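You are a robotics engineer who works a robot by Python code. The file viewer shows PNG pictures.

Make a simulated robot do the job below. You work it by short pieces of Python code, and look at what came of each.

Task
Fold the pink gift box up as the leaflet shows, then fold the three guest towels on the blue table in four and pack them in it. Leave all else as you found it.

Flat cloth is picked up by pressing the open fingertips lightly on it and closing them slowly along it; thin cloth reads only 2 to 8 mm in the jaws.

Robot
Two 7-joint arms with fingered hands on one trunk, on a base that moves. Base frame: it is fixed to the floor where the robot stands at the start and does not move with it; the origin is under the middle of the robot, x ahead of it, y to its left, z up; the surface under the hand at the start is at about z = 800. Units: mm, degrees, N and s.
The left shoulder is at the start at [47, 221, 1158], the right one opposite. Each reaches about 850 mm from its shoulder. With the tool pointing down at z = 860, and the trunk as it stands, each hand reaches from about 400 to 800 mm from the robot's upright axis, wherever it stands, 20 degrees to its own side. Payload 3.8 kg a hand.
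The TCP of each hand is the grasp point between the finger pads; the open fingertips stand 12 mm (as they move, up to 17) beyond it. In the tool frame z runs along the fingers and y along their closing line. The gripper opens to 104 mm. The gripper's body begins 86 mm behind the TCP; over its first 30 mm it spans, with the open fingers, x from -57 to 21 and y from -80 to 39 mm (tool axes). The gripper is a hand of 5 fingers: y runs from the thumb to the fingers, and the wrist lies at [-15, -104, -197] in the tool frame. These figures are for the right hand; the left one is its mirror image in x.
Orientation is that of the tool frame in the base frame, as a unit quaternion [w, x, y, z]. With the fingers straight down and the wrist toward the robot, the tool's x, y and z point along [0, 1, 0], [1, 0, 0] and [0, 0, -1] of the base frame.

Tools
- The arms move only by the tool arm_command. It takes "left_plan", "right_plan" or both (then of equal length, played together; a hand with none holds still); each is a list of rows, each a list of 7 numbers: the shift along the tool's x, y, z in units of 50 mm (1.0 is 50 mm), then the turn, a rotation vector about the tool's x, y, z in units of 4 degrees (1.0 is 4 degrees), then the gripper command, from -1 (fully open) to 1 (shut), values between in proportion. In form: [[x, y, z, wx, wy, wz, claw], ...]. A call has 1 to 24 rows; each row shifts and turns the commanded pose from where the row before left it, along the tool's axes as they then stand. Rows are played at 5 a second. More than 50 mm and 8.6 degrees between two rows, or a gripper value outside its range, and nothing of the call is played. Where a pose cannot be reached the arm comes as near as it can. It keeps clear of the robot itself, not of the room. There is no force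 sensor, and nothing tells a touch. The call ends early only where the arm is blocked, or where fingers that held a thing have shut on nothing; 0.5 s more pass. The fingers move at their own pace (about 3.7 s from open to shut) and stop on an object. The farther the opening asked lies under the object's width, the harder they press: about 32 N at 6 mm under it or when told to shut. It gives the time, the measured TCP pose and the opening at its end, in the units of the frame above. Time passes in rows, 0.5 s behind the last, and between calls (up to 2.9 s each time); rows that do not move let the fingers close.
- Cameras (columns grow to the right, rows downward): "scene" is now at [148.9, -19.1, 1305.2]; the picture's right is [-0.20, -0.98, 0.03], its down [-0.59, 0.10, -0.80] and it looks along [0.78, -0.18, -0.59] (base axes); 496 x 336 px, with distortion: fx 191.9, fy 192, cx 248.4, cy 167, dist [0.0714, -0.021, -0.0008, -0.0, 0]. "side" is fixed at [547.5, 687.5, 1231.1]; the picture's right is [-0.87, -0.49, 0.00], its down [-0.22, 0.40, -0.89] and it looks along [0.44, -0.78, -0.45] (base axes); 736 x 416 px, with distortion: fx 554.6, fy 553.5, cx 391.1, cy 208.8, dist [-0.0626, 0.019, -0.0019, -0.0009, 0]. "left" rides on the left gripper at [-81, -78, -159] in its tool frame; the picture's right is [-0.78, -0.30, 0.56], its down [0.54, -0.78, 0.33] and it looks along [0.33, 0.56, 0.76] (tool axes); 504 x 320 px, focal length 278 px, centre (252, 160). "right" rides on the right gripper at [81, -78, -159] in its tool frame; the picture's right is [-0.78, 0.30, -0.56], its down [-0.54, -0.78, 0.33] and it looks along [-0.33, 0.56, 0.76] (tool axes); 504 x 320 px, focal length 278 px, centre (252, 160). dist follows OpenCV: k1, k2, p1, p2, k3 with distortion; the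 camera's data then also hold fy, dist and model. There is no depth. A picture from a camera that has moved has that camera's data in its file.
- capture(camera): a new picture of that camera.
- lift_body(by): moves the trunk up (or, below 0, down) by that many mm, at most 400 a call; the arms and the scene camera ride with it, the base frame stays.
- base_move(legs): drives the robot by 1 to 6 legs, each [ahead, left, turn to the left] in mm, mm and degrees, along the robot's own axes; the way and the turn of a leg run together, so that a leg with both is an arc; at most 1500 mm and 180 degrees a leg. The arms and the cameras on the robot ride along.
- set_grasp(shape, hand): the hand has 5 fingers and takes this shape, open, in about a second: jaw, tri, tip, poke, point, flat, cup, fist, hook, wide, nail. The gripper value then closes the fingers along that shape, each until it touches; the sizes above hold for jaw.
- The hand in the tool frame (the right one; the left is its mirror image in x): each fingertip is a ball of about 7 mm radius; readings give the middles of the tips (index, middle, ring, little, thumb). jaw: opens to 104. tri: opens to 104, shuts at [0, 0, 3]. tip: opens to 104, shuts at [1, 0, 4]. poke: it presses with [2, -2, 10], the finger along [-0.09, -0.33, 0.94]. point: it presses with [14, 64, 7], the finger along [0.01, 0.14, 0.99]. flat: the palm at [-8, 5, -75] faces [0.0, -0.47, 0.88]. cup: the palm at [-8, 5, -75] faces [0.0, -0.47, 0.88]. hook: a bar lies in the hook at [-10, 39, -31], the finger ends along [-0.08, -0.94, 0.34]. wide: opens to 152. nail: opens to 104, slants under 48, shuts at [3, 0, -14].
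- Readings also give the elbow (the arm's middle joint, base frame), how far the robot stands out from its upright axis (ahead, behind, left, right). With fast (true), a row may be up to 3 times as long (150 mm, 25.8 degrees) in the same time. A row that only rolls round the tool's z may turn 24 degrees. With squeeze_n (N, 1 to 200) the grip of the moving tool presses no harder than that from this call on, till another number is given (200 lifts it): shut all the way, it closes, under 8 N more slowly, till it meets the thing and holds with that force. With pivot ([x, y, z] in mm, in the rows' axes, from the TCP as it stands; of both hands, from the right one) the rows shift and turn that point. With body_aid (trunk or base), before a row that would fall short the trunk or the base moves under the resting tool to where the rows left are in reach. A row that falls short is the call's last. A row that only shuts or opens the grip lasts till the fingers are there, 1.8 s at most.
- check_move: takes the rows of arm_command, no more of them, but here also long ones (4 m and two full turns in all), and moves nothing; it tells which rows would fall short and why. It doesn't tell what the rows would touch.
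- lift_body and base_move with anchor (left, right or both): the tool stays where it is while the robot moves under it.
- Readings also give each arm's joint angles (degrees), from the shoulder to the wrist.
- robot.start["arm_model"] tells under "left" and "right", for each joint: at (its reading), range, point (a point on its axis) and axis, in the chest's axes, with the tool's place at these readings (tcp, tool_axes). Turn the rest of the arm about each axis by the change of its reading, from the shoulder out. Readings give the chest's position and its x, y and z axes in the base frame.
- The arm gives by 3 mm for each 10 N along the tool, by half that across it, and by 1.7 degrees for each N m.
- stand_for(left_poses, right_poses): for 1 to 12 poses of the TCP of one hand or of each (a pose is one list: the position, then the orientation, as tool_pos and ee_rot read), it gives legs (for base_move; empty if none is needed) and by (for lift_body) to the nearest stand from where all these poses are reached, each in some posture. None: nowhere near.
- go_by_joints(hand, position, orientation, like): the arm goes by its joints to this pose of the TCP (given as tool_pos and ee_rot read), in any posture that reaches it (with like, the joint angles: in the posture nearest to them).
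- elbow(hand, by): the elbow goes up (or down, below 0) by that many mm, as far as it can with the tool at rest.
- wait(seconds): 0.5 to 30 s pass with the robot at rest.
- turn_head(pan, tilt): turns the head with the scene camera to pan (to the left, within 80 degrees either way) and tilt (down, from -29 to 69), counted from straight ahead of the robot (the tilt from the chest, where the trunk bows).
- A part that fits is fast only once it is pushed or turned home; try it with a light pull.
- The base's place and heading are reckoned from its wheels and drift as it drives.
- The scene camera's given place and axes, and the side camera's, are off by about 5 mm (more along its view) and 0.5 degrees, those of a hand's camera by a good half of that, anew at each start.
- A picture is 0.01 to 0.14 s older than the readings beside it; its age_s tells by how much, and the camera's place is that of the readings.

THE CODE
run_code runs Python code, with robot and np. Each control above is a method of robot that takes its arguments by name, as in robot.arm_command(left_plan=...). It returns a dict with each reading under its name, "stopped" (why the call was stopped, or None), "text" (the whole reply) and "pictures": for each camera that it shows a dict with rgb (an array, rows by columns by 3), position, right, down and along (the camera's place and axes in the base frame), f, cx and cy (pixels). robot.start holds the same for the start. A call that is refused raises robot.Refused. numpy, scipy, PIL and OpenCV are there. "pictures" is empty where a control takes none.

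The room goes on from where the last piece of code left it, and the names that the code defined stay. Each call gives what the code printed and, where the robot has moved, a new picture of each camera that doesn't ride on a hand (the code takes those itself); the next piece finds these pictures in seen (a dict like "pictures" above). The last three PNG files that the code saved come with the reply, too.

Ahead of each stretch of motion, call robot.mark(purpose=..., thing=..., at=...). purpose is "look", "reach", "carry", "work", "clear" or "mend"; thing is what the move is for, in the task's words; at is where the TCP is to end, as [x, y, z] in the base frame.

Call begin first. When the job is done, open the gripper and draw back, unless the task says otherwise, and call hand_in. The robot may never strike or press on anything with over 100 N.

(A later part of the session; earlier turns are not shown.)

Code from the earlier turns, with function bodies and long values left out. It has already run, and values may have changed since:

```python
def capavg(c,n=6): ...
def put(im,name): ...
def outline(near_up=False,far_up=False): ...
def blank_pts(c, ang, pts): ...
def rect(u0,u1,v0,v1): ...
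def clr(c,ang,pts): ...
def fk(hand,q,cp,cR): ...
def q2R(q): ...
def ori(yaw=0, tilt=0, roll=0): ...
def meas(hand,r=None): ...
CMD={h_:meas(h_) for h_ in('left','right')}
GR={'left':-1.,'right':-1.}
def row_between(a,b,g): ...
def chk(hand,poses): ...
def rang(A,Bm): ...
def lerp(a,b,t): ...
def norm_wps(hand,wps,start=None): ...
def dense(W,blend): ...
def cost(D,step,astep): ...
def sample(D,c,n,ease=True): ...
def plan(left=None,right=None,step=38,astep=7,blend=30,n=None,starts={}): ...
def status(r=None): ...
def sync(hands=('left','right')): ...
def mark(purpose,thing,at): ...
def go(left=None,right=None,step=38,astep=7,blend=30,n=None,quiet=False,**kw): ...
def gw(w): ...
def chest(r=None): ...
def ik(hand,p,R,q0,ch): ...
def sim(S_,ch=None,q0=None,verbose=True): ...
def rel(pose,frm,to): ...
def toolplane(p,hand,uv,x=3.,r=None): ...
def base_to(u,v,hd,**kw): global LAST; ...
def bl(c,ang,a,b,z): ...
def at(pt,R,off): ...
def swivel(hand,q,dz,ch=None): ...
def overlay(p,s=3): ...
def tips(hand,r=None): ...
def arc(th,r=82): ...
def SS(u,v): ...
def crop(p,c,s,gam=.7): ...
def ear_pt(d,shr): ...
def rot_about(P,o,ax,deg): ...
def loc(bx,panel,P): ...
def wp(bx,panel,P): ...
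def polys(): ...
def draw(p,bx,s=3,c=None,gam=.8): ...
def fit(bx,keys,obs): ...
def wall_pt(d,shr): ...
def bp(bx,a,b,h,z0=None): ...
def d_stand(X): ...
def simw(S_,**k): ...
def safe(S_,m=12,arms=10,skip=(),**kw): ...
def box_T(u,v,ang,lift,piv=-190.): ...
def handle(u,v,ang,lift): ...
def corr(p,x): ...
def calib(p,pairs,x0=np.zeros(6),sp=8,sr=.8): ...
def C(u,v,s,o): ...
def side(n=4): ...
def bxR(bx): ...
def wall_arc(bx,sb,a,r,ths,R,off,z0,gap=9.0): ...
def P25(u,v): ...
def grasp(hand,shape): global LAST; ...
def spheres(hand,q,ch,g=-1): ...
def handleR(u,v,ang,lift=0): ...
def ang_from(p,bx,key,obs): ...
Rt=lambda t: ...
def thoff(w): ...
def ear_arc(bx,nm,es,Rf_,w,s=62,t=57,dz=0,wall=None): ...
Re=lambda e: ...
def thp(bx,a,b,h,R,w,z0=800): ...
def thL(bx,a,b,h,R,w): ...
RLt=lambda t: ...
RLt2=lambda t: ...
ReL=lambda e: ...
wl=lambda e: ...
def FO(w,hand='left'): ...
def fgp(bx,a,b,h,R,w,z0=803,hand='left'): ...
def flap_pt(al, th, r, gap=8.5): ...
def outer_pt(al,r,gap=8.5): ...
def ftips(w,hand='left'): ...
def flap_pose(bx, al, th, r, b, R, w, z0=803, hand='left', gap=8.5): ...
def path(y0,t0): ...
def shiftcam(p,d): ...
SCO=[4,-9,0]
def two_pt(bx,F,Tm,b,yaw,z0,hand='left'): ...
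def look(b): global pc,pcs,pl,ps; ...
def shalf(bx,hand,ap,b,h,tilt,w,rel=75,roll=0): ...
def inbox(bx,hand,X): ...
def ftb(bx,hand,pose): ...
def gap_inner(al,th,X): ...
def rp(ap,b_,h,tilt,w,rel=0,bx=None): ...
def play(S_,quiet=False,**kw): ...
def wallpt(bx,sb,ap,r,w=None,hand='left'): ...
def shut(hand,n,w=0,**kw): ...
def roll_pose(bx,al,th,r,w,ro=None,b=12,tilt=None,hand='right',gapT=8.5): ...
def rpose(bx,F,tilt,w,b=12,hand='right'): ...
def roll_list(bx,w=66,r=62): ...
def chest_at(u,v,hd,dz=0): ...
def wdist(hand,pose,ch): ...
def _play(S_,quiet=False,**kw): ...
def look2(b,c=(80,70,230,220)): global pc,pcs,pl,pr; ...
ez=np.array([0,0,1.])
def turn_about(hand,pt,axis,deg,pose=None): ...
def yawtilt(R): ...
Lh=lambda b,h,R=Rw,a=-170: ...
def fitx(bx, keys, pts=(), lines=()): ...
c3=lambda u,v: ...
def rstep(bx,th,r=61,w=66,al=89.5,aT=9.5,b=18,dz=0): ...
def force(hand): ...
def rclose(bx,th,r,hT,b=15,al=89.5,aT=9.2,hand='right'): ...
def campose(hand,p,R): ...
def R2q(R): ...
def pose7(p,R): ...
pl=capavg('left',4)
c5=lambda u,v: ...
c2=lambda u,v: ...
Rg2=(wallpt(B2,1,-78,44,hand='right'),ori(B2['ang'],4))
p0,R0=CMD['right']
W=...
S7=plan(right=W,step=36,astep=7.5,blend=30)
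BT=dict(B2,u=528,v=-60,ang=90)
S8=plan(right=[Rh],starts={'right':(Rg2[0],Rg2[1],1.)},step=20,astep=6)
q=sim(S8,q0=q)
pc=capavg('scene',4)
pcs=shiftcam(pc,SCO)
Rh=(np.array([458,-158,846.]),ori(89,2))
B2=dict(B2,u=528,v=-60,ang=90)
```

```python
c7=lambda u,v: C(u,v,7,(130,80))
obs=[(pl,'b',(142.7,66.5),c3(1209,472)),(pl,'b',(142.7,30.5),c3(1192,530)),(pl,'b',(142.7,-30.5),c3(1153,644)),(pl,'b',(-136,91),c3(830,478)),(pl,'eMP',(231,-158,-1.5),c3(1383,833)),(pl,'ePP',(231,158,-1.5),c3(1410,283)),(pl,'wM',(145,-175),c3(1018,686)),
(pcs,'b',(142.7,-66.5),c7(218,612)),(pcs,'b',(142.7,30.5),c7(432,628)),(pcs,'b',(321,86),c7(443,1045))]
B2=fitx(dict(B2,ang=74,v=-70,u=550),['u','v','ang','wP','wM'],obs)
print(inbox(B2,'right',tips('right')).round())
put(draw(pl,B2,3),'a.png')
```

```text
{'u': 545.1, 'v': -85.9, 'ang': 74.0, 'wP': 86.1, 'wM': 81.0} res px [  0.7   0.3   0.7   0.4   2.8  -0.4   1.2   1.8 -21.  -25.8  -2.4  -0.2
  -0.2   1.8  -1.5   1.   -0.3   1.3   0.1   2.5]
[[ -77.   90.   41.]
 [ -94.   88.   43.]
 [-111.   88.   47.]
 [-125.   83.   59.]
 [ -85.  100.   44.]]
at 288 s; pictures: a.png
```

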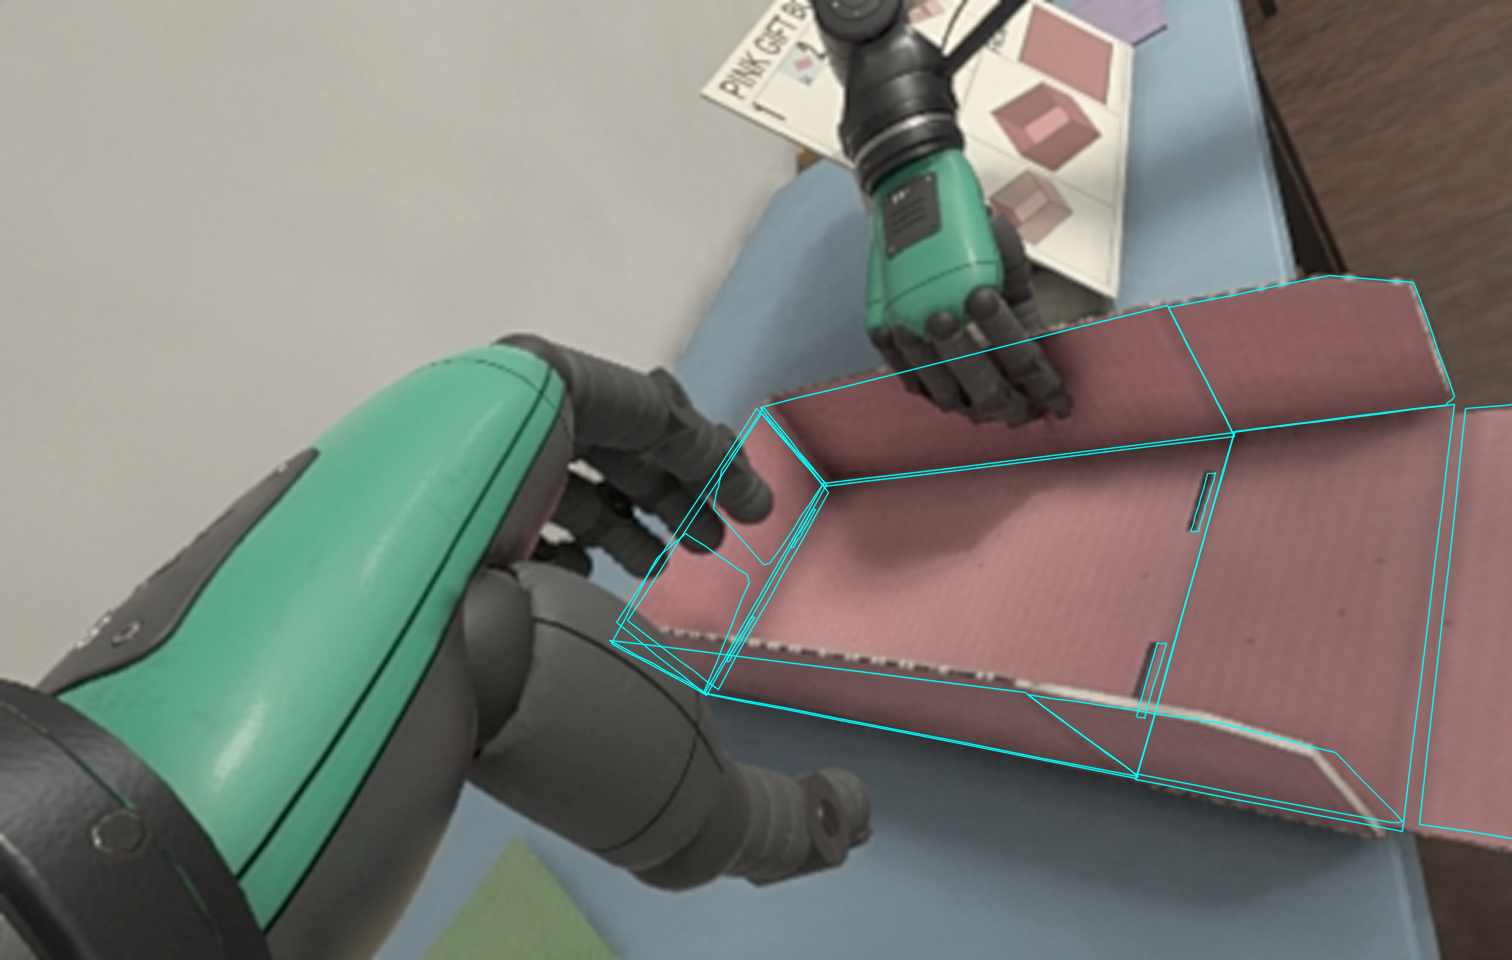

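```python
B2=dict(B2,ang=74.5,wM=83,wP=86); BT=dict(B2,u=525.5,v=-63.4,ang=90,wM=88,wP=88)
ReL2=lambda e: ori(-np.interp(e,[0,40,135,175],[68,55,5,-10]),36)
st=ear_arc(B2,'eMP',[-16],lambda e:ori(-76,36),64)[0]; sq=ear_arc(BT,'eMP',[2],ReL2,64)[0]
W=[(st[0]+[0,12,70],st[1],st[2]),st]
S9=plan(left=W,step=32,blend=25); S9['left']+=plan(left=[sq],starts={'left':st},n=4)['left']
for s in S9['left']: print(ftb(B2,'left',s)[[1,4]].round().tolist())
q=sim(S9)
Lear=ear_arc(BT,'eMP',[2,15,32,50,68,86,104,122,140,156,168,175],ReL2,64)
q=sim({'left':Lear},q0=q); print([round(wdist('left',P,chest())) for P in Lear])
print(chk('left',[w[:2] for w in W+Lear]))
```

```text
[[-3.0, -127.0, 204.0], [46.0, -176.0, 167.0]]
[[8.0, -106.0, 186.0], [53.0, -156.0, 145.0]]
[[17.0, -88.0, 164.0], [59.0, -139.0, 120.0]]
[[18.0, -80.0, 136.0], [59.0, -131.0, 91.0]]
[[17.0, -76.0, 111.0], [58.0, -127.0, 65.0]]
[[16.0, -74.0, 97.0], [57.0, -125.0, 52.0]]
[[25.0, -61.0, 98.0], [67.0, -111.0, 53.0]]
[[39.0, -41.0, 99.0], [84.0, -88.0, 54.0]]
[[52.0, -23.0, 100.0], [99.0, -68.0, 55.0]]
[[58.0, -14.0, 100.0], [106.0, -57.0, 55.0]]
10 rows {'left ik': (0, 9, ''), 'left stand': (285, 9, 'fing'), 'left table': (120, 5, 'wrist'), 'left wall': (66, 9, 'upper'), 'arms': (134, 9, 'fing/fing')}
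   left [ -46.   80.   25.  119.  162.  -31. -104.] elbow [  -0.  349. 1112.]
12 rows {'left ik': (0, 11, ''), 'left stand': (217, 5, 'fing'), 'left table': (124, 11, 'wrist'), 'left wall': (66, 1, 'upper'), 'arms': (57, 6, 'fing/fing')}
   left [  21.   53.  -39.  124.  159.   70. -101.] elbow [ 74. 269. 977.]
[366, 350, 334, 319, 309, 306, 311, 320, 331, 340, 345, 348]
every row is in reach
left fingertips at the last pose, as now bent (base frame): [[436.0, 252.0, 905.0], [426.0, 265.0, 905.0], [414.0, 277.0, 908.0], [401.0, 286.0, 920.0], [382.0, 217.0, 859.0]]
at 288 s; pictures: scene, side
```

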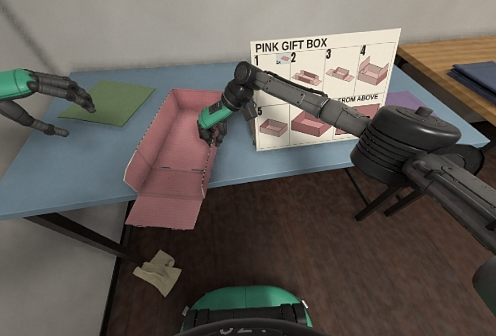

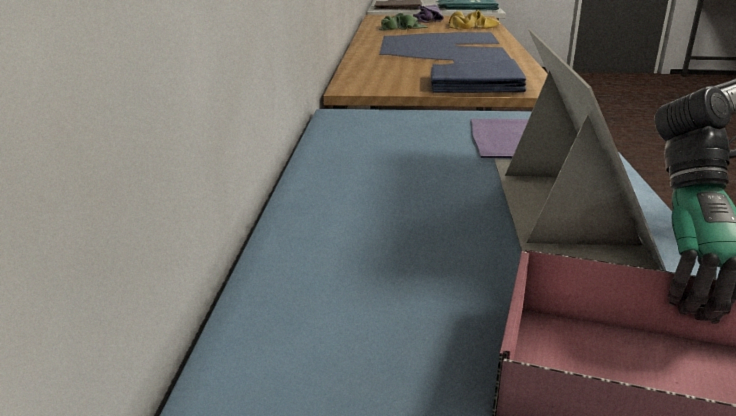

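```python
mark('reach','pink gift box: left ear',sq[0])
safe(S9)
look2(BT,(130,80,280,230))
```

```text
{}
left tcp [327.8   8.5 883.9] err [ 0.9 -1.2 -0.4] 0.1 w 65.4 elb [ -23.  339. 1064.] q [-31, 69, 16, 119, 141, -36, -87]
right tcp [ 458.6 -158.6  845.8] err [ 0.6 -0.6 -0.2] 0.1 w 0.0 elb [ 184. -428. 1073.] q [79, 8, -78, 51, 105, -66, -64]
R tips [[-74.0, 90.0, 41.0], [-91.0, 91.0, 41.0], [-110.0, 94.0, 44.0], [-123.0, 95.0, 59.0], [-81.0, 103.0, 42.0]]
at 291 s; pictures: scene, side, a.png, b.png, c.png
```

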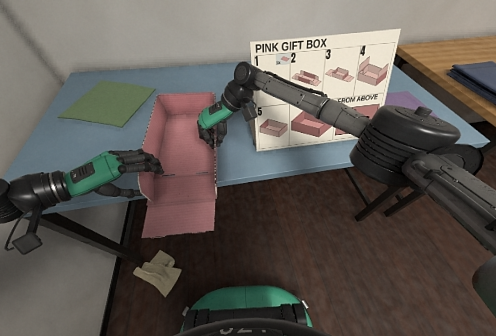

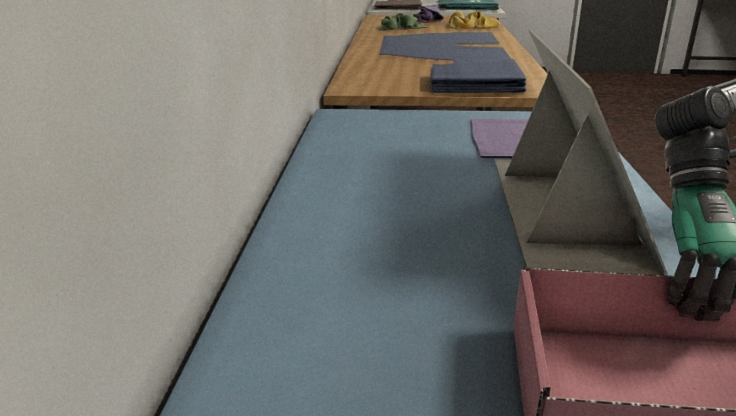

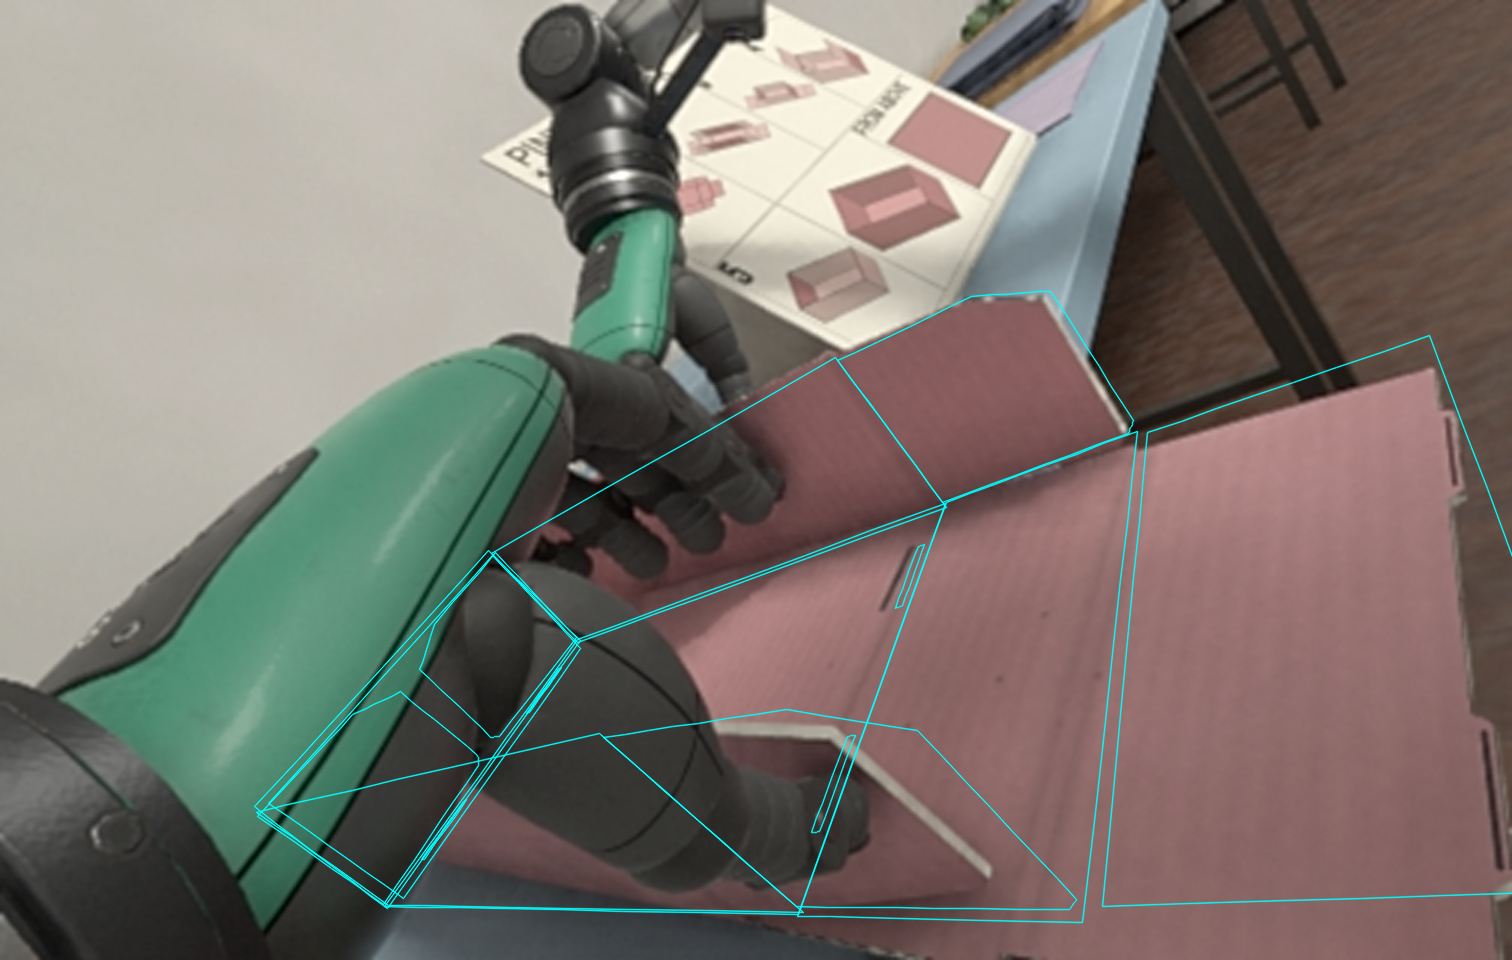

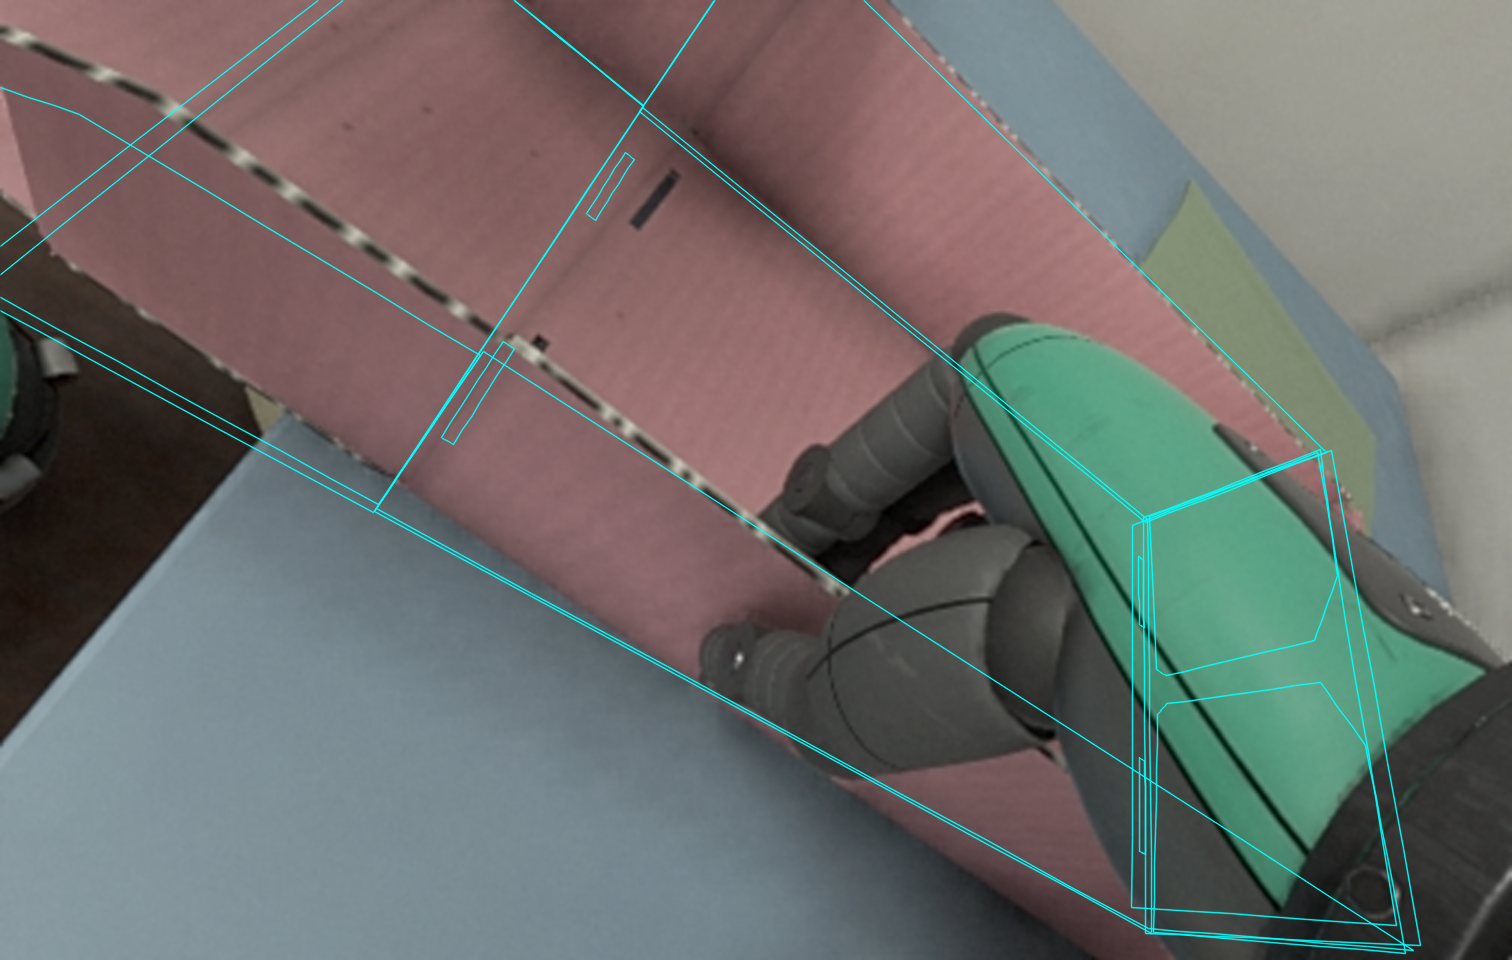

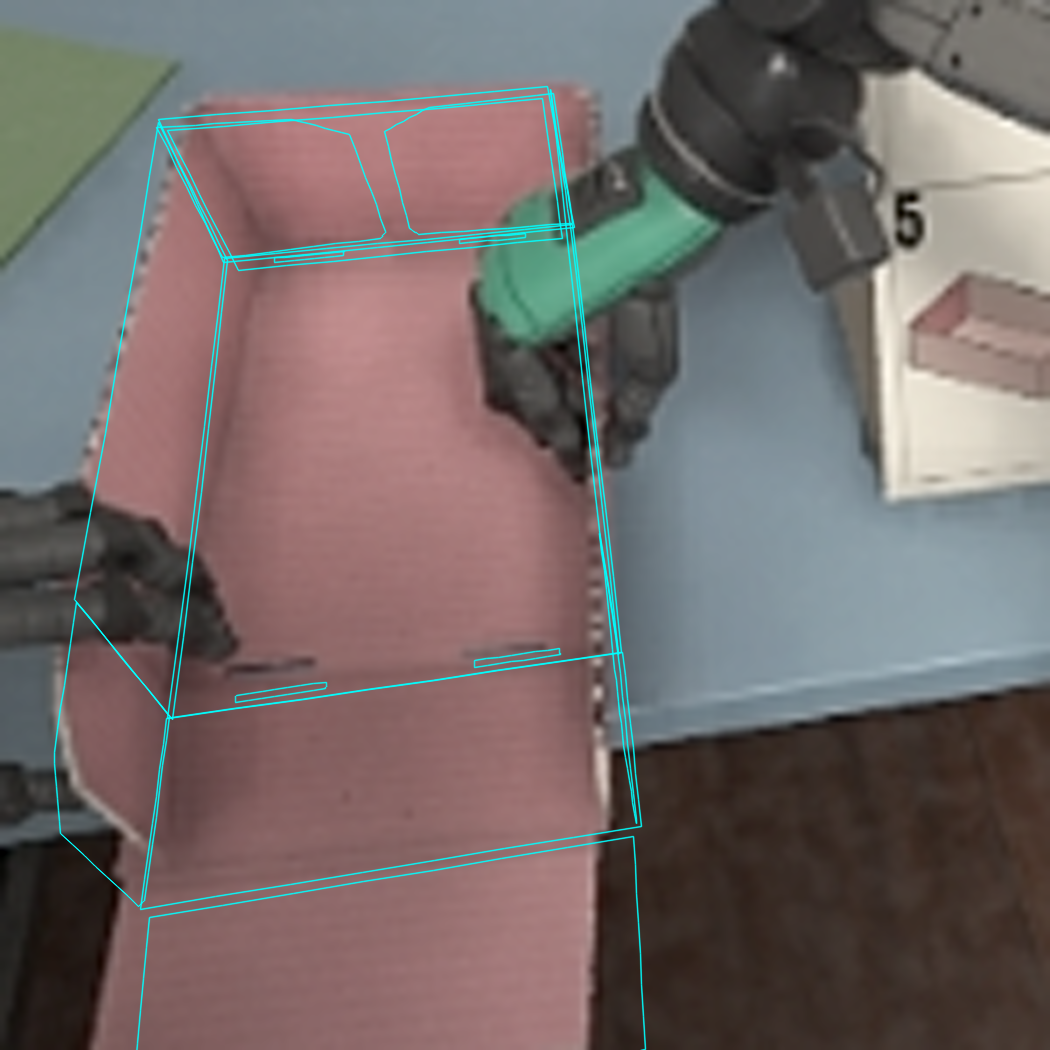

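```python
obs=[(pl,'b',(142.7,66.5),c3(912,547)),(pl,'b',(142.7,30.5),c3(883,609)),(pl,'b',(321,86),c3(1435,370)),(pl,'b',(321,-30.5),c3(1475,718)),(pl,'ePP',(231,158,-1.5),c3(1047,298)),(pl,'eMP',(231,-158,-1.5),c3(835,735)),
(pcs,'b',(142.7,-66.5),c7(230,668)),(pcs,'b',(142.7,30.5),c7(463,653)),(pcs,'wM',(-142,-175),c7(198,105)),(pcs,'wP',(-142,175),c7(595,92))]
B2=fitx(dict(BT,ang=85,eMP=10),['u','v','ang','wP','wM','eMP'],obs)
Lear=ear_arc(dict(B2,wM=86),'eMP',[18,34,50,68,86,104,122,140,156,167,174],lambda e: ori(-np.interp(e,[0,40,135,175],[68,55,5,-10])+B2['ang']-90,37),64)
for s in Lear: print(ftb(B2,'left',s)[[1,4]].round().tolist())
print(chk('left',[w[:2] for w in Lear]))
```

```text
{'u': 533.9, 'v': -74.0, 'ang': 84.5, 'wP': 80.2, 'wM': 87.6, 'eMP': 10.3} res px [ 0.5  1.8  0.2  2.3  0.   1.1  1.1 -2.1 -1.3  0.4 -1.  -0.2  0.2  0.1
  0.5 -0.   2.   0.   3.7  0.3]
[[22.0, -34.0, 102.0], [62.0, -86.0, 56.0]]
[[12.0, -22.0, 104.0], [56.0, -69.0, 57.0]]
[[-3.0, -13.0, 105.0], [46.0, -55.0, 58.0]]
[[-24.0, -10.0, 106.0], [31.0, -42.0, 59.0]]
[[-47.0, -12.0, 106.0], [13.0, -35.0, 60.0]]
[[-70.0, -22.0, 106.0], [-7.0, -34.0, 60.0]]
[[-90.0, -37.0, 106.0], [-26.0, -39.0, 59.0]]
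[[-106.0, -58.0, 105.0], [-42.0, -50.0, 59.0]]
[[-116.0, -78.0, 104.0], [-53.0, -63.0, 58.0]]
[[-120.0, -93.0, 103.0], [-58.0, -74.0, 57.0]]
[[-122.0, -103.0, 103.0], [-61.0, -81.0, 57.0]]
every row is in reach
left fingertips at the last pose, as now bent (base frame): [[454.0, 252.0, 906.0], [445.0, 266.0, 906.0], [435.0, 279.0, 910.0], [422.0, 290.0, 922.0], [396.0, 223.0, 859.0]]
at 291 s; pictures: scene, side
```

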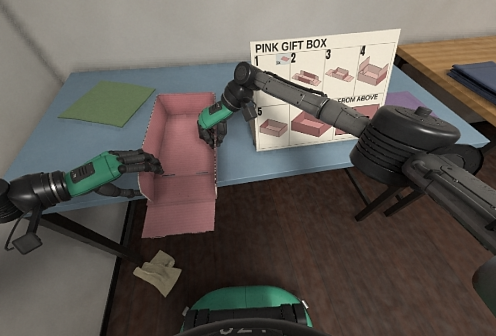

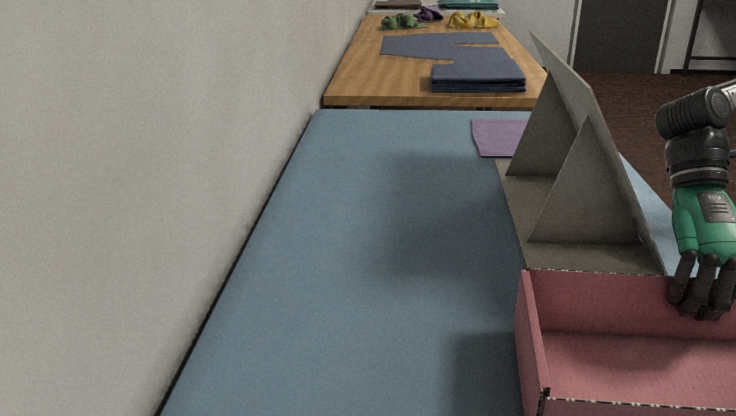

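```python
pR,RR=CMD['right']; L0=(CMD['left'][0],CMD['left'][1],GR['left'])
LL=plan(left=Lear[:-1],step=22,astep=6,blend=6)['left']; n=len(LL); print(n)
S10={'left':[L0]+LL,'right':[(pR-ez*8*min(1,(i+1)/2),RR,1.) for i in range(n+1)]}
mark('work','pink gift box: fold the left ear in',LL[-1][0])
safe(S10)
look2(dict(B2,eMP=167,wM=84),(130,80,280,230))
```

```text
14
{}
left tcp [482.    8.6 886.3] err [ 0.4 -0.6 -0.2] 0.3 w 64.9 elb [  87.  284. 1004.] q [28, 58, -45, 122, 162, 61, -98]
right tcp [ 459.  -158.   844.7] err [1.  0.  6.7] 0.4 w 0.0 elb [ 185. -427. 1071.] q [79, 8, -78, 51, 105, -65, -65]
R tips [[-74.0, 87.0, 40.0], [-92.0, 86.0, 40.0], [-109.0, 86.0, 44.0], [-123.0, 89.0, 58.0], [-82.0, 98.0, 41.0]]
at 295 s; pictures: scene, side, a.png, b.png, c.png
```

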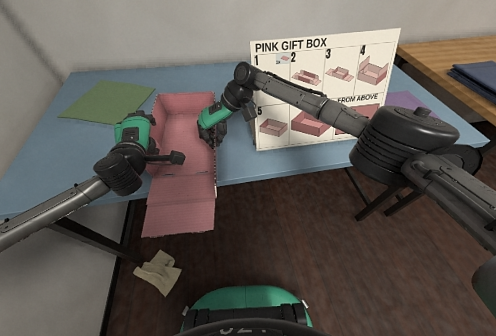

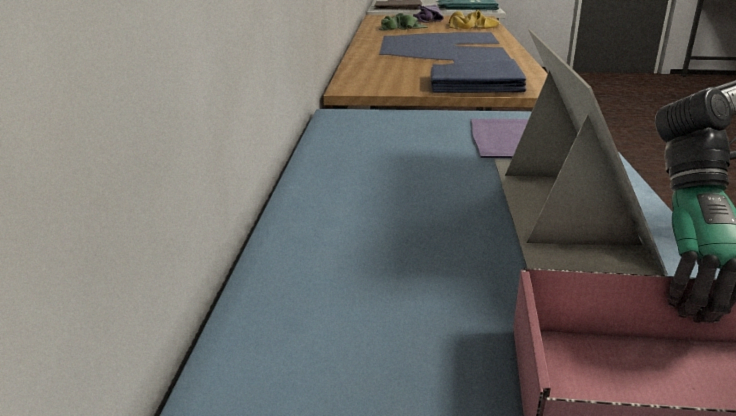

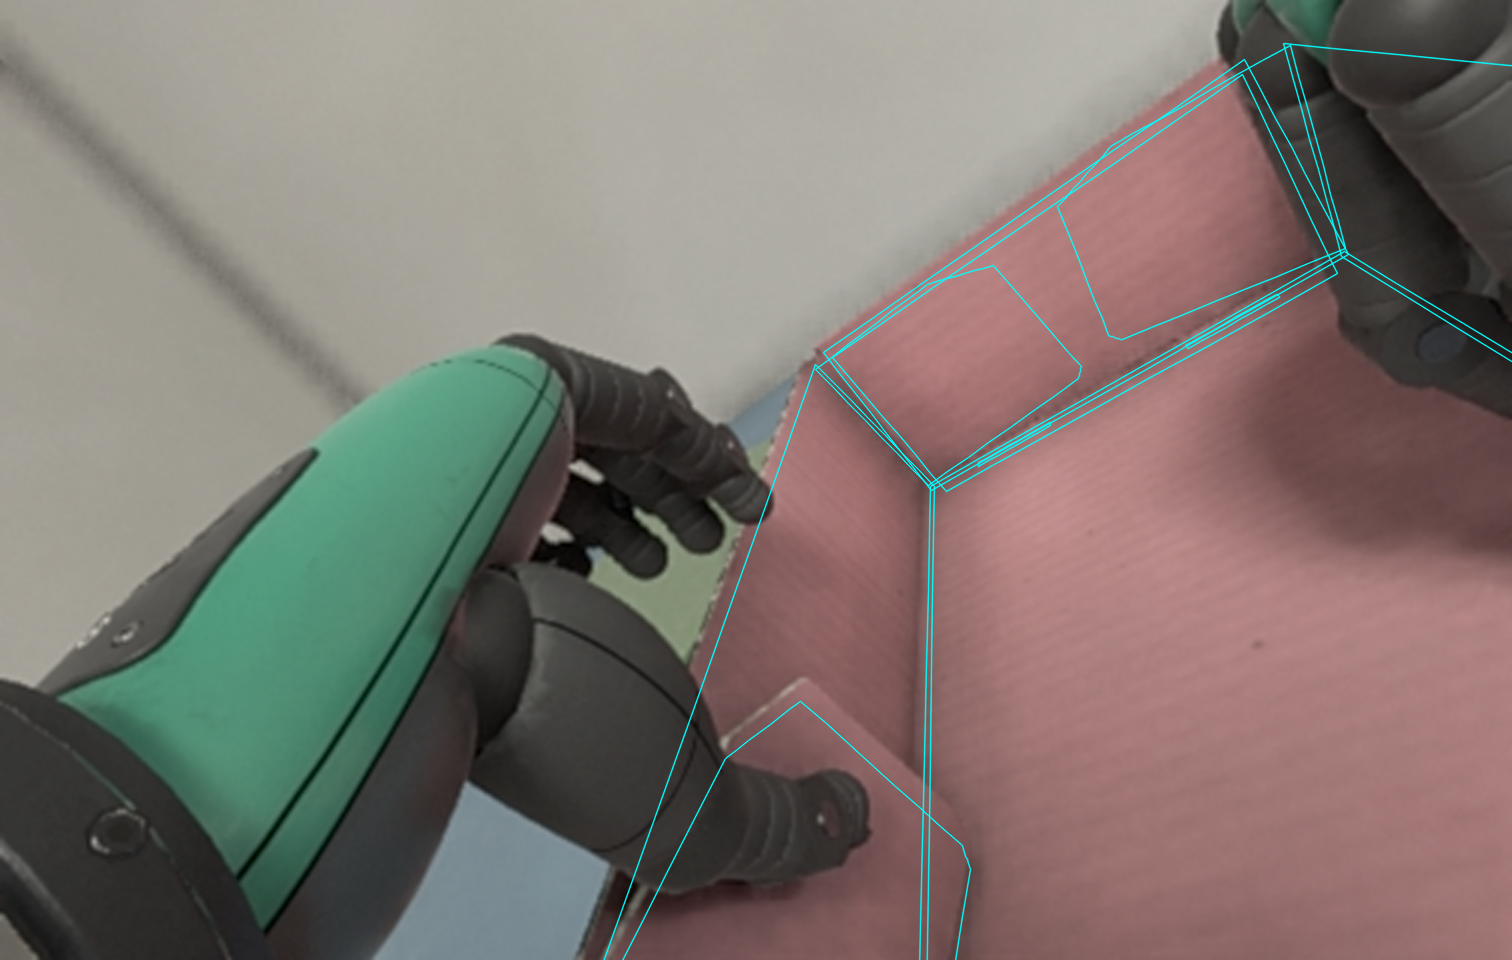

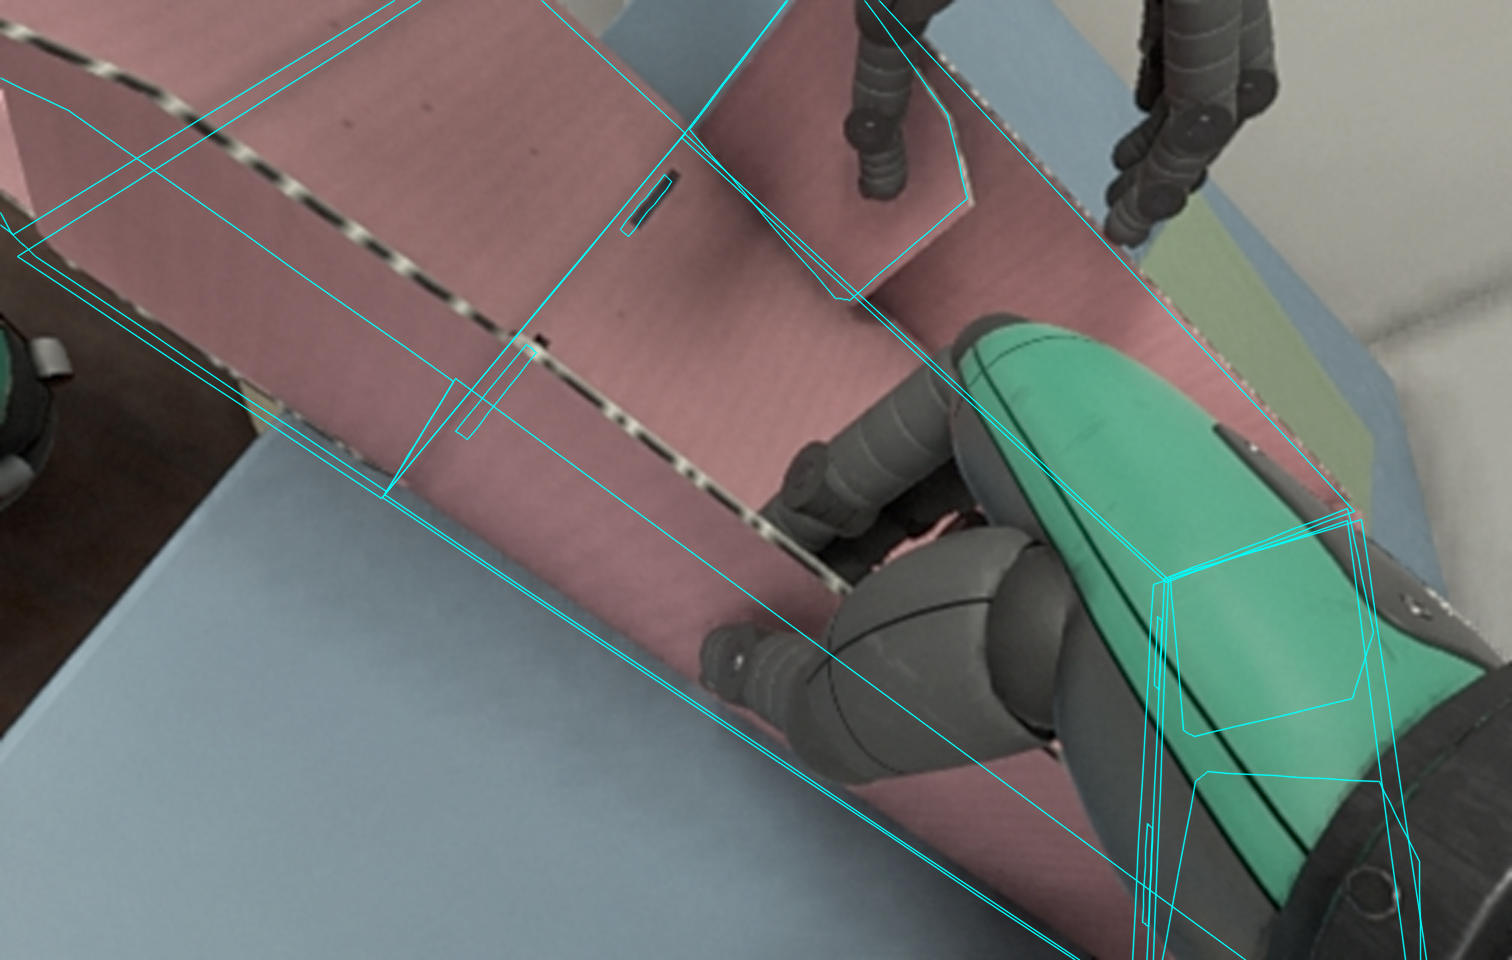

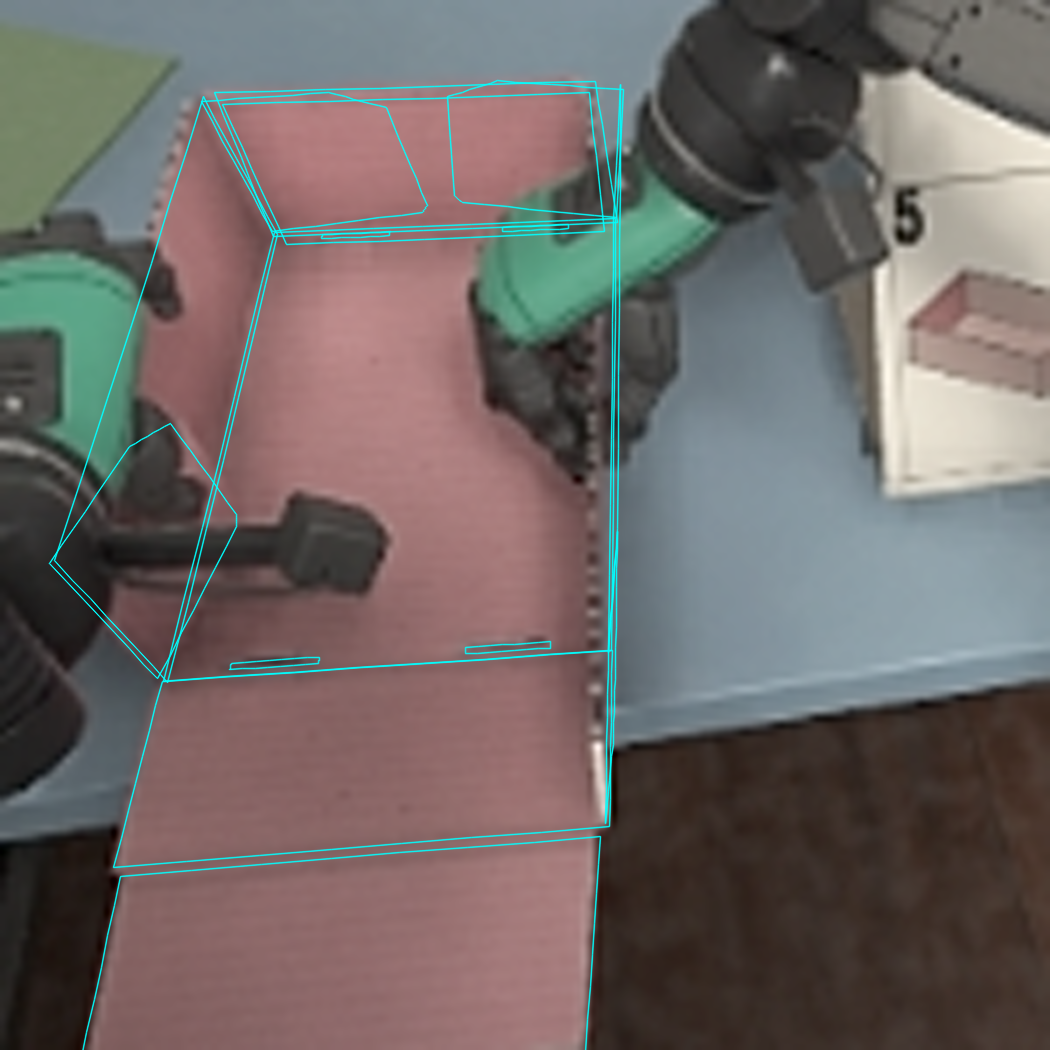

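```python
B2=dict(B2,u=535,v=-72,ang=85,wP=86,wM=85); ea,eb=bxR(B2)[:2]
pL,RLf=CMD['left']; pR,RR=CMD['right']
# finish the overbend
mark('work','pink gift box: fold the left ear in',pL-eb*8)
S11={'left':[(pL-eb*5-ea*1,RLf,gw(64)),(pL-eb*8-ea*1,RLf,gw(64))]}
Lp2=bp(B2,148-155,-3,14,803.5); Rp_=ori(-90,1)
Lw=[(pL+eb*22+ez*22,RLf,-1),(pL+eb*38+ez*62-ea*15,ori(-22,28),-1),(Lp2+ez*112-eb*18,ori(-75,8),-1),(Lp2+ez*70,Rp_,-1),(Lp2+ez*10,Rp_,-1)]
Rf=lambda e: ori(np.interp(e,[0,40,135,175],[68,55,5,-6])+B2['ang']-90,37)
stR=ear_arc(B2,'ePP',[-16],lambda e:ori(68,37),64)[0]
Rw_=[(pR+ez*9,RR,gw(64)),(pR+ez*22+eb*4+ea*25,ori(85,10),gw(64)),(stR[0]-ea*45,ori(74,30),gw(64)),stR]
SL=plan(left=Lw,starts={'left':S11['left'][-1]},n=19,blend=20)['left']
SR=plan(right=Rw_,n=10,blend=15)['right']
SR=[(pR+ez*4,RR,gw(64)),(pR+ez*8,RR,gw(64))]+[(a,b,gw(64)) for a,b,c in plan(right=Rw_[1:],starts={'right':(pR+ez*8,RR,0)},n=11,blend=15)['right']]
SL+=[(Lp2+ez*z,Rp_,-1.) for z in(3,-3,-6.5)]
SR=[(pR,RR,1.)]*2+SR; SR+=[SR[-1]]*(len(SL)-len(SR))
S12={'left':[(a,b,-1.) for a,b,c in SL],'right':SR}
for a,b in zip(SL,SR): print(ftb(B2,'left',a)[[1,4]].round().tolist(),ftb(B2,'right',b)[[1,4]].round().tolist())
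q=sim(S12)
Rear=ear_arc(B2,'ePP',[0,18,34,50,68,86,104,122,140,156,167,174],Rf,64)
q=sim({'right':Rear},q0=q)
print(chk('right',[w[:2] for w in Rw_+Rear])); print(chk('left',[w[:2] for w in Lw]))
```

```text
[[-124.0, -94.0, 110.0], [-56.0, -75.0, 59.0]] [[-89.0, 84.0, 34.0], [-79.0, 100.0, 34.0]]
[[-129.0, -85.0, 121.0], [-51.0, -65.0, 62.0]] [[-89.0, 84.0, 34.0], [-79.0, 100.0, 34.0]]
[[-136.0, -73.0, 134.0], [-46.0, -55.0, 69.0]] [[-87.0, 52.0, 39.0], [-82.0, 132.0, 37.0]]
[[-145.0, -58.0, 148.0], [-45.0, -51.0, 83.0]] [[-87.0, 52.0, 43.0], [-82.0, 132.0, 41.0]]
[[-151.0, -48.0, 157.0], [-48.0, -52.0, 96.0]] [[-81.0, 54.0, 48.0], [-74.0, 133.0, 44.0]]
[[-157.0, -38.0, 162.0], [-53.0, -54.0, 105.0]] [[-71.0, 56.0, 57.0], [-61.0, 134.0, 47.0]]
[[-162.0, -28.0, 163.0], [-59.0, -57.0, 110.0]] [[-61.0, 57.0, 65.0], [-49.0, 134.0, 50.0]]
[[-168.0, -19.0, 161.0], [-67.0, -60.0, 113.0]] [[-52.0, 57.0, 72.0], [-37.0, 133.0, 52.0]]
[[-172.0, -10.0, 157.0], [-75.0, -64.0, 114.0]] [[-43.0, 58.0, 79.0], [-25.0, 131.0, 54.0]]
[[-176.0, -1.0, 153.0], [-84.0, -67.0, 114.0]] [[-33.0, 58.0, 85.0], [-14.0, 130.0, 56.0]]
[[-179.0, 7.0, 148.0], [-95.0, -70.0, 114.0]] [[-24.0, 59.0, 92.0], [-2.0, 128.0, 58.0]]
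[[-182.0, 14.0, 143.0], [-105.0, -72.0, 115.0]] [[-13.0, 60.0, 97.0], [11.0, 126.0, 59.0]]
[[-183.0, 21.0, 137.0], [-116.0, -74.0, 114.0]] [[3.0, 62.0, 101.0], [30.0, 124.0, 59.0]]
[[-184.0, 29.0, 129.0], [-127.0, -74.0, 111.0]] [[20.0, 63.0, 102.0], [48.0, 123.0, 57.0]]
[[-182.0, 37.0, 119.0], [-137.0, -73.0, 106.0]] [[28.0, 64.0, 103.0], [57.0, 122.0, 57.0]]
[[-177.0, 46.0, 100.0], [-144.0, -68.0, 94.0]] [[28.0, 64.0, 103.0], [57.0, 122.0, 57.0]]
[[-171.0, 55.0, 70.0], [-149.0, -62.0, 68.0]] [[28.0, 64.0, 103.0], [57.0, 122.0, 57.0]]
[[-171.0, 55.0, 38.0], [-150.0, -62.0, 37.0]] [[28.0, 64.0, 103.0], [57.0, 122.0, 57.0]]
[[-171.0, 55.0, 21.0], [-150.0, -62.0, 20.0]] [[28.0, 64.0, 103.0], [57.0, 122.0, 57.0]]
[[-171.0, 55.0, 14.0], [-150.0, -62.0, 13.0]] [[28.0, 64.0, 103.0], [57.0, 122.0, 57.0]]
[[-171.0, 55.0, 8.0], [-150.0, -62.0, 7.0]] [[28.0, 64.0, 103.0], [57.0, 122.0, 57.0]]
[[-171.0, 55.0, 4.0], [-150.0, -62.0, 4.0]] [[28.0, 64.0, 103.0], [57.0, 122.0, 57.0]]
22 rows {'left ik': (-135, 7, ''), 'left stand': (146, 8, 'fing'), 'left table': (76, 21, 'knuck'), 'left wall': (129, 0, 'upper'), 'right ik': (0, 21, ''), 'right stand': (40, 0, 'j6'), 'right table': (103, 0, 'knuck'), 'right wall': (536, 3, 'knuck'), 'arms': (79, 4, 'thumb/fing')}
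   left [  92.   25. -116.   39.  151.  -61.  -88.] elbow [ 257.  118. 1117.]
   right [ 53.  44. -70. 110. 104. -21. -49.] elbow [  48. -584. 1004.]
12 rows {'right ik': (0, 11, ''), 'right stand': (78, 11, 'fing'), 'right table': (123, 11, 'wrist'), 'right wall': (472, 8, 'cam'), 'arms': (32, 8, 'knuck/fing')}
   right [ 19. -15. -39.  92. -56. -56.  50.] elbow [   0. -296.  890.]
every row is in reach
right fingertips at the last pose, as now bent (base frame): [[491.0, 92.0, 885.0], [496.0, 74.0, 885.0], [497.0, 57.0, 887.0], [492.0, 41.0, 896.0], [483.0, 82.0, 878.0]]
left hand would fall short: row 2, 3, 4, 5 (row 2: joint 5 at its end (1 is at the shoulder); short by 43.0 mm and 24.0 degrees; another posture of the arm reaches the last pose; with body_aid the robot looks for a place from which the rows are in reach)
left fingertips at the last pose, as now bent (base frame): [[527.0, 151.0, 824.0], [542.0, 159.0, 824.0], [556.0, 166.0, 828.0], [571.0, 171.0, 841.0], [495.0, 224.0, 824.0]]
at 295 s; pictures: scene, side
```

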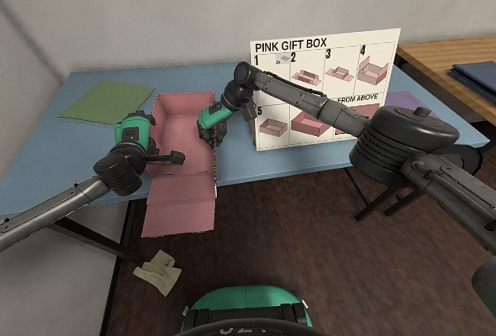

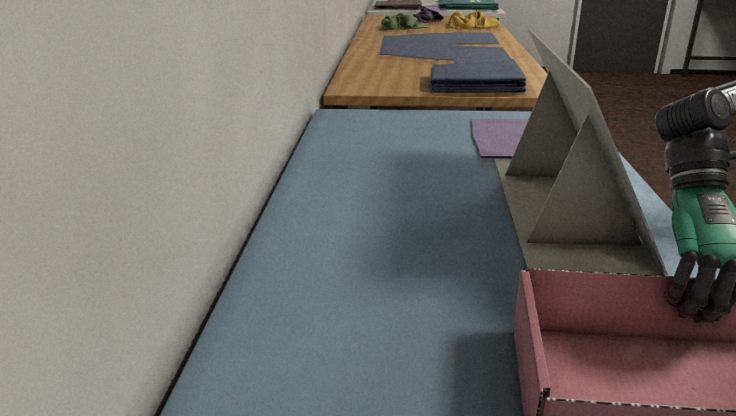

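```python
for t1,t2,y1,y2 in((42,42,-25,-65),(50,50,-25,-60),(37,37,-30,-75),(55,45,-30,-70),(30,30,-30,-70)):
    Lw=[(pL+eb*22+ez*22,RLf,-1),(pL+eb*35+ez*65-ea*5,ori(y1,t1),-1),(bp(B2,148-115,-25,150,803.5),ori(y2,t2),-1),(Lp2+ez*112-eb*10,ori(-85,14),-1),(Lp2+ez*70,Rp_,-1),(Lp2+ez*10,Rp_,-1)]
    SL=plan(left=Lw,starts={'left':S11['left'][-1]},n=22,blend=20)['left']
    print(t1,t2,y1,y2,chk('left',[w[:2] for w in SL]).split('\n')[0][:200])
```

```text
42 42 -25 -65 left hand would fall short: row 4, 5 (row 4: joint 5 at its end (1 is at the shoulder); short by 12.0 mm and 5.0 degrees; another posture of the arm reaches the last pose; with body_aid the robot look
50 50 -25 -60 every row is in reach
37 37 -30 -75 left hand would fall short: row 4, 5, 6, 7, 8, 9, 10, 11, 18, 19 (row 4: joint 5 at its end (1 is at the shoulder); short by 14.0 mm and 6.0 degrees; another posture of the arm reaches the last pose; 
55 45 -30 -70 every row is in reach
30 30 -30 -70 left hand would fall short: row 4, 5, 6, 7, 8, 9, 10, 11, 12, 13, 14, 15, 16, 17, 18, 19, 20 (row 4: joint 5 at its end (1 is at the shoulder); short by 13.0 mm and 5.0 degrees; another posture of the
at 295 s; pictures: scene, side
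```

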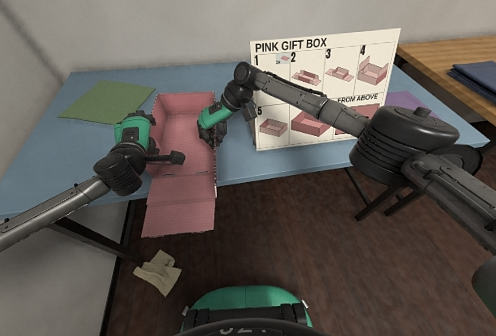

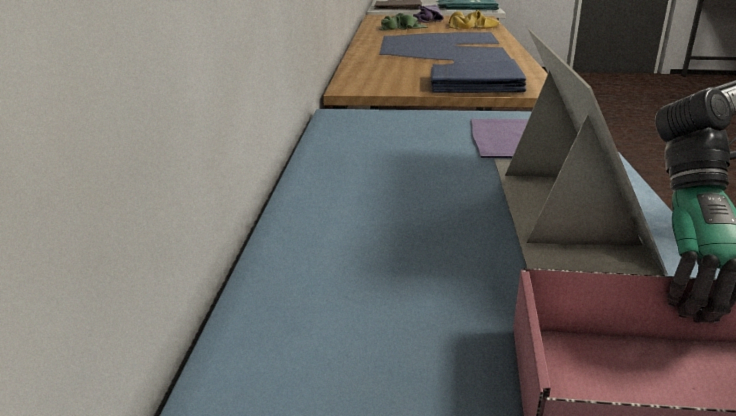

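```python
Lw=[(pL+eb*22+ez*22,RLf,-1),(pL+eb*35+ez*68-ea*5,ori(-27,52),-1),(bp(B2,148-115,-25,152,803.5),ori(-65,47),-1),(Lp2+ez*114-eb*10,ori(-85,14),-1),(Lp2+ez*70,Rp_,-1),(Lp2+ez*10,Rp_,-1)]
SL=plan(left=Lw,starts={'left':S11['left'][-1]},n=20,blend=20)['left']
SL+=[(Lp2+ez*z,Rp_,-1.) for z in(3,-3,-6.5)]
t=chk('left',[w[:2] for w in SL]).split('\n')[0]; print(t); assert t.startswith('every')
for a in SL[:14]: print(ftb(B2,'left',a)[[1,4]].round().tolist())
SR=SR[:15]; SR+=[SR[-1]]*(len(SL)-len(SR))
S12={'left':[(a,b,-1.) for a,b,c in SL],'right':SR}
safe(S11,quiet=True)
mark('reach','pink gift box: right ear',stR[0])
safe(S12,skip=('left ik',),squeeze_n=200)
look2(dict(B2,eMP=88),(130,80,280,230))
```

```text
every row is in reach
[[-124.0, -93.0, 111.0], [-56.0, -74.0, 59.0]]
[[-130.0, -83.0, 123.0], [-50.0, -63.0, 63.0]]
[[-135.0, -69.0, 142.0], [-46.0, -53.0, 71.0]]
[[-137.0, -58.0, 159.0], [-48.0, -52.0, 80.0]]
[[-136.0, -49.0, 173.0], [-52.0, -53.0, 88.0]]
[[-136.0, -41.0, 183.0], [-58.0, -54.0, 95.0]]
[[-138.0, -32.0, 190.0], [-63.0, -55.0, 100.0]]
[[-140.0, -23.0, 193.0], [-70.0, -56.0, 103.0]]
[[-142.0, -14.0, 194.0], [-77.0, -57.0, 104.0]]
[[-145.0, -5.0, 192.0], [-84.0, -58.0, 105.0]]
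[[-149.0, 4.0, 189.0], [-93.0, -60.0, 106.0]]
[[-153.0, 13.0, 183.0], [-102.0, -62.0, 106.0]]
[[-159.0, 22.0, 174.0], [-112.0, -64.0, 107.0]]
[[-164.0, 29.0, 164.0], [-122.0, -67.0, 108.0]]
{}

{}
left tcp [543.8 -72.  816.5] err [ 1.5 -2.4  5.5] 0.9 w 99.5 elb [ 245.  119. 1062.] q [75, 25, -65, 38, 104, -73, -79]
right tcp [ 331.9 -147.4  883.7] err [0.9 0.4 0.5] 0.3 w 62.5 elb [  52. -584. 1007.] q [54, 44, -71, 110, 105, -21, -50]
R tips [[44.0, 59.0, 104.0], [27.0, 64.0, 102.0], [12.0, 70.0, 107.0], [-0.0, 80.0, 118.0], [57.0, 122.0, 57.0]]
at 302 s; pictures: scene, side, a.png, b.png, c.png
```

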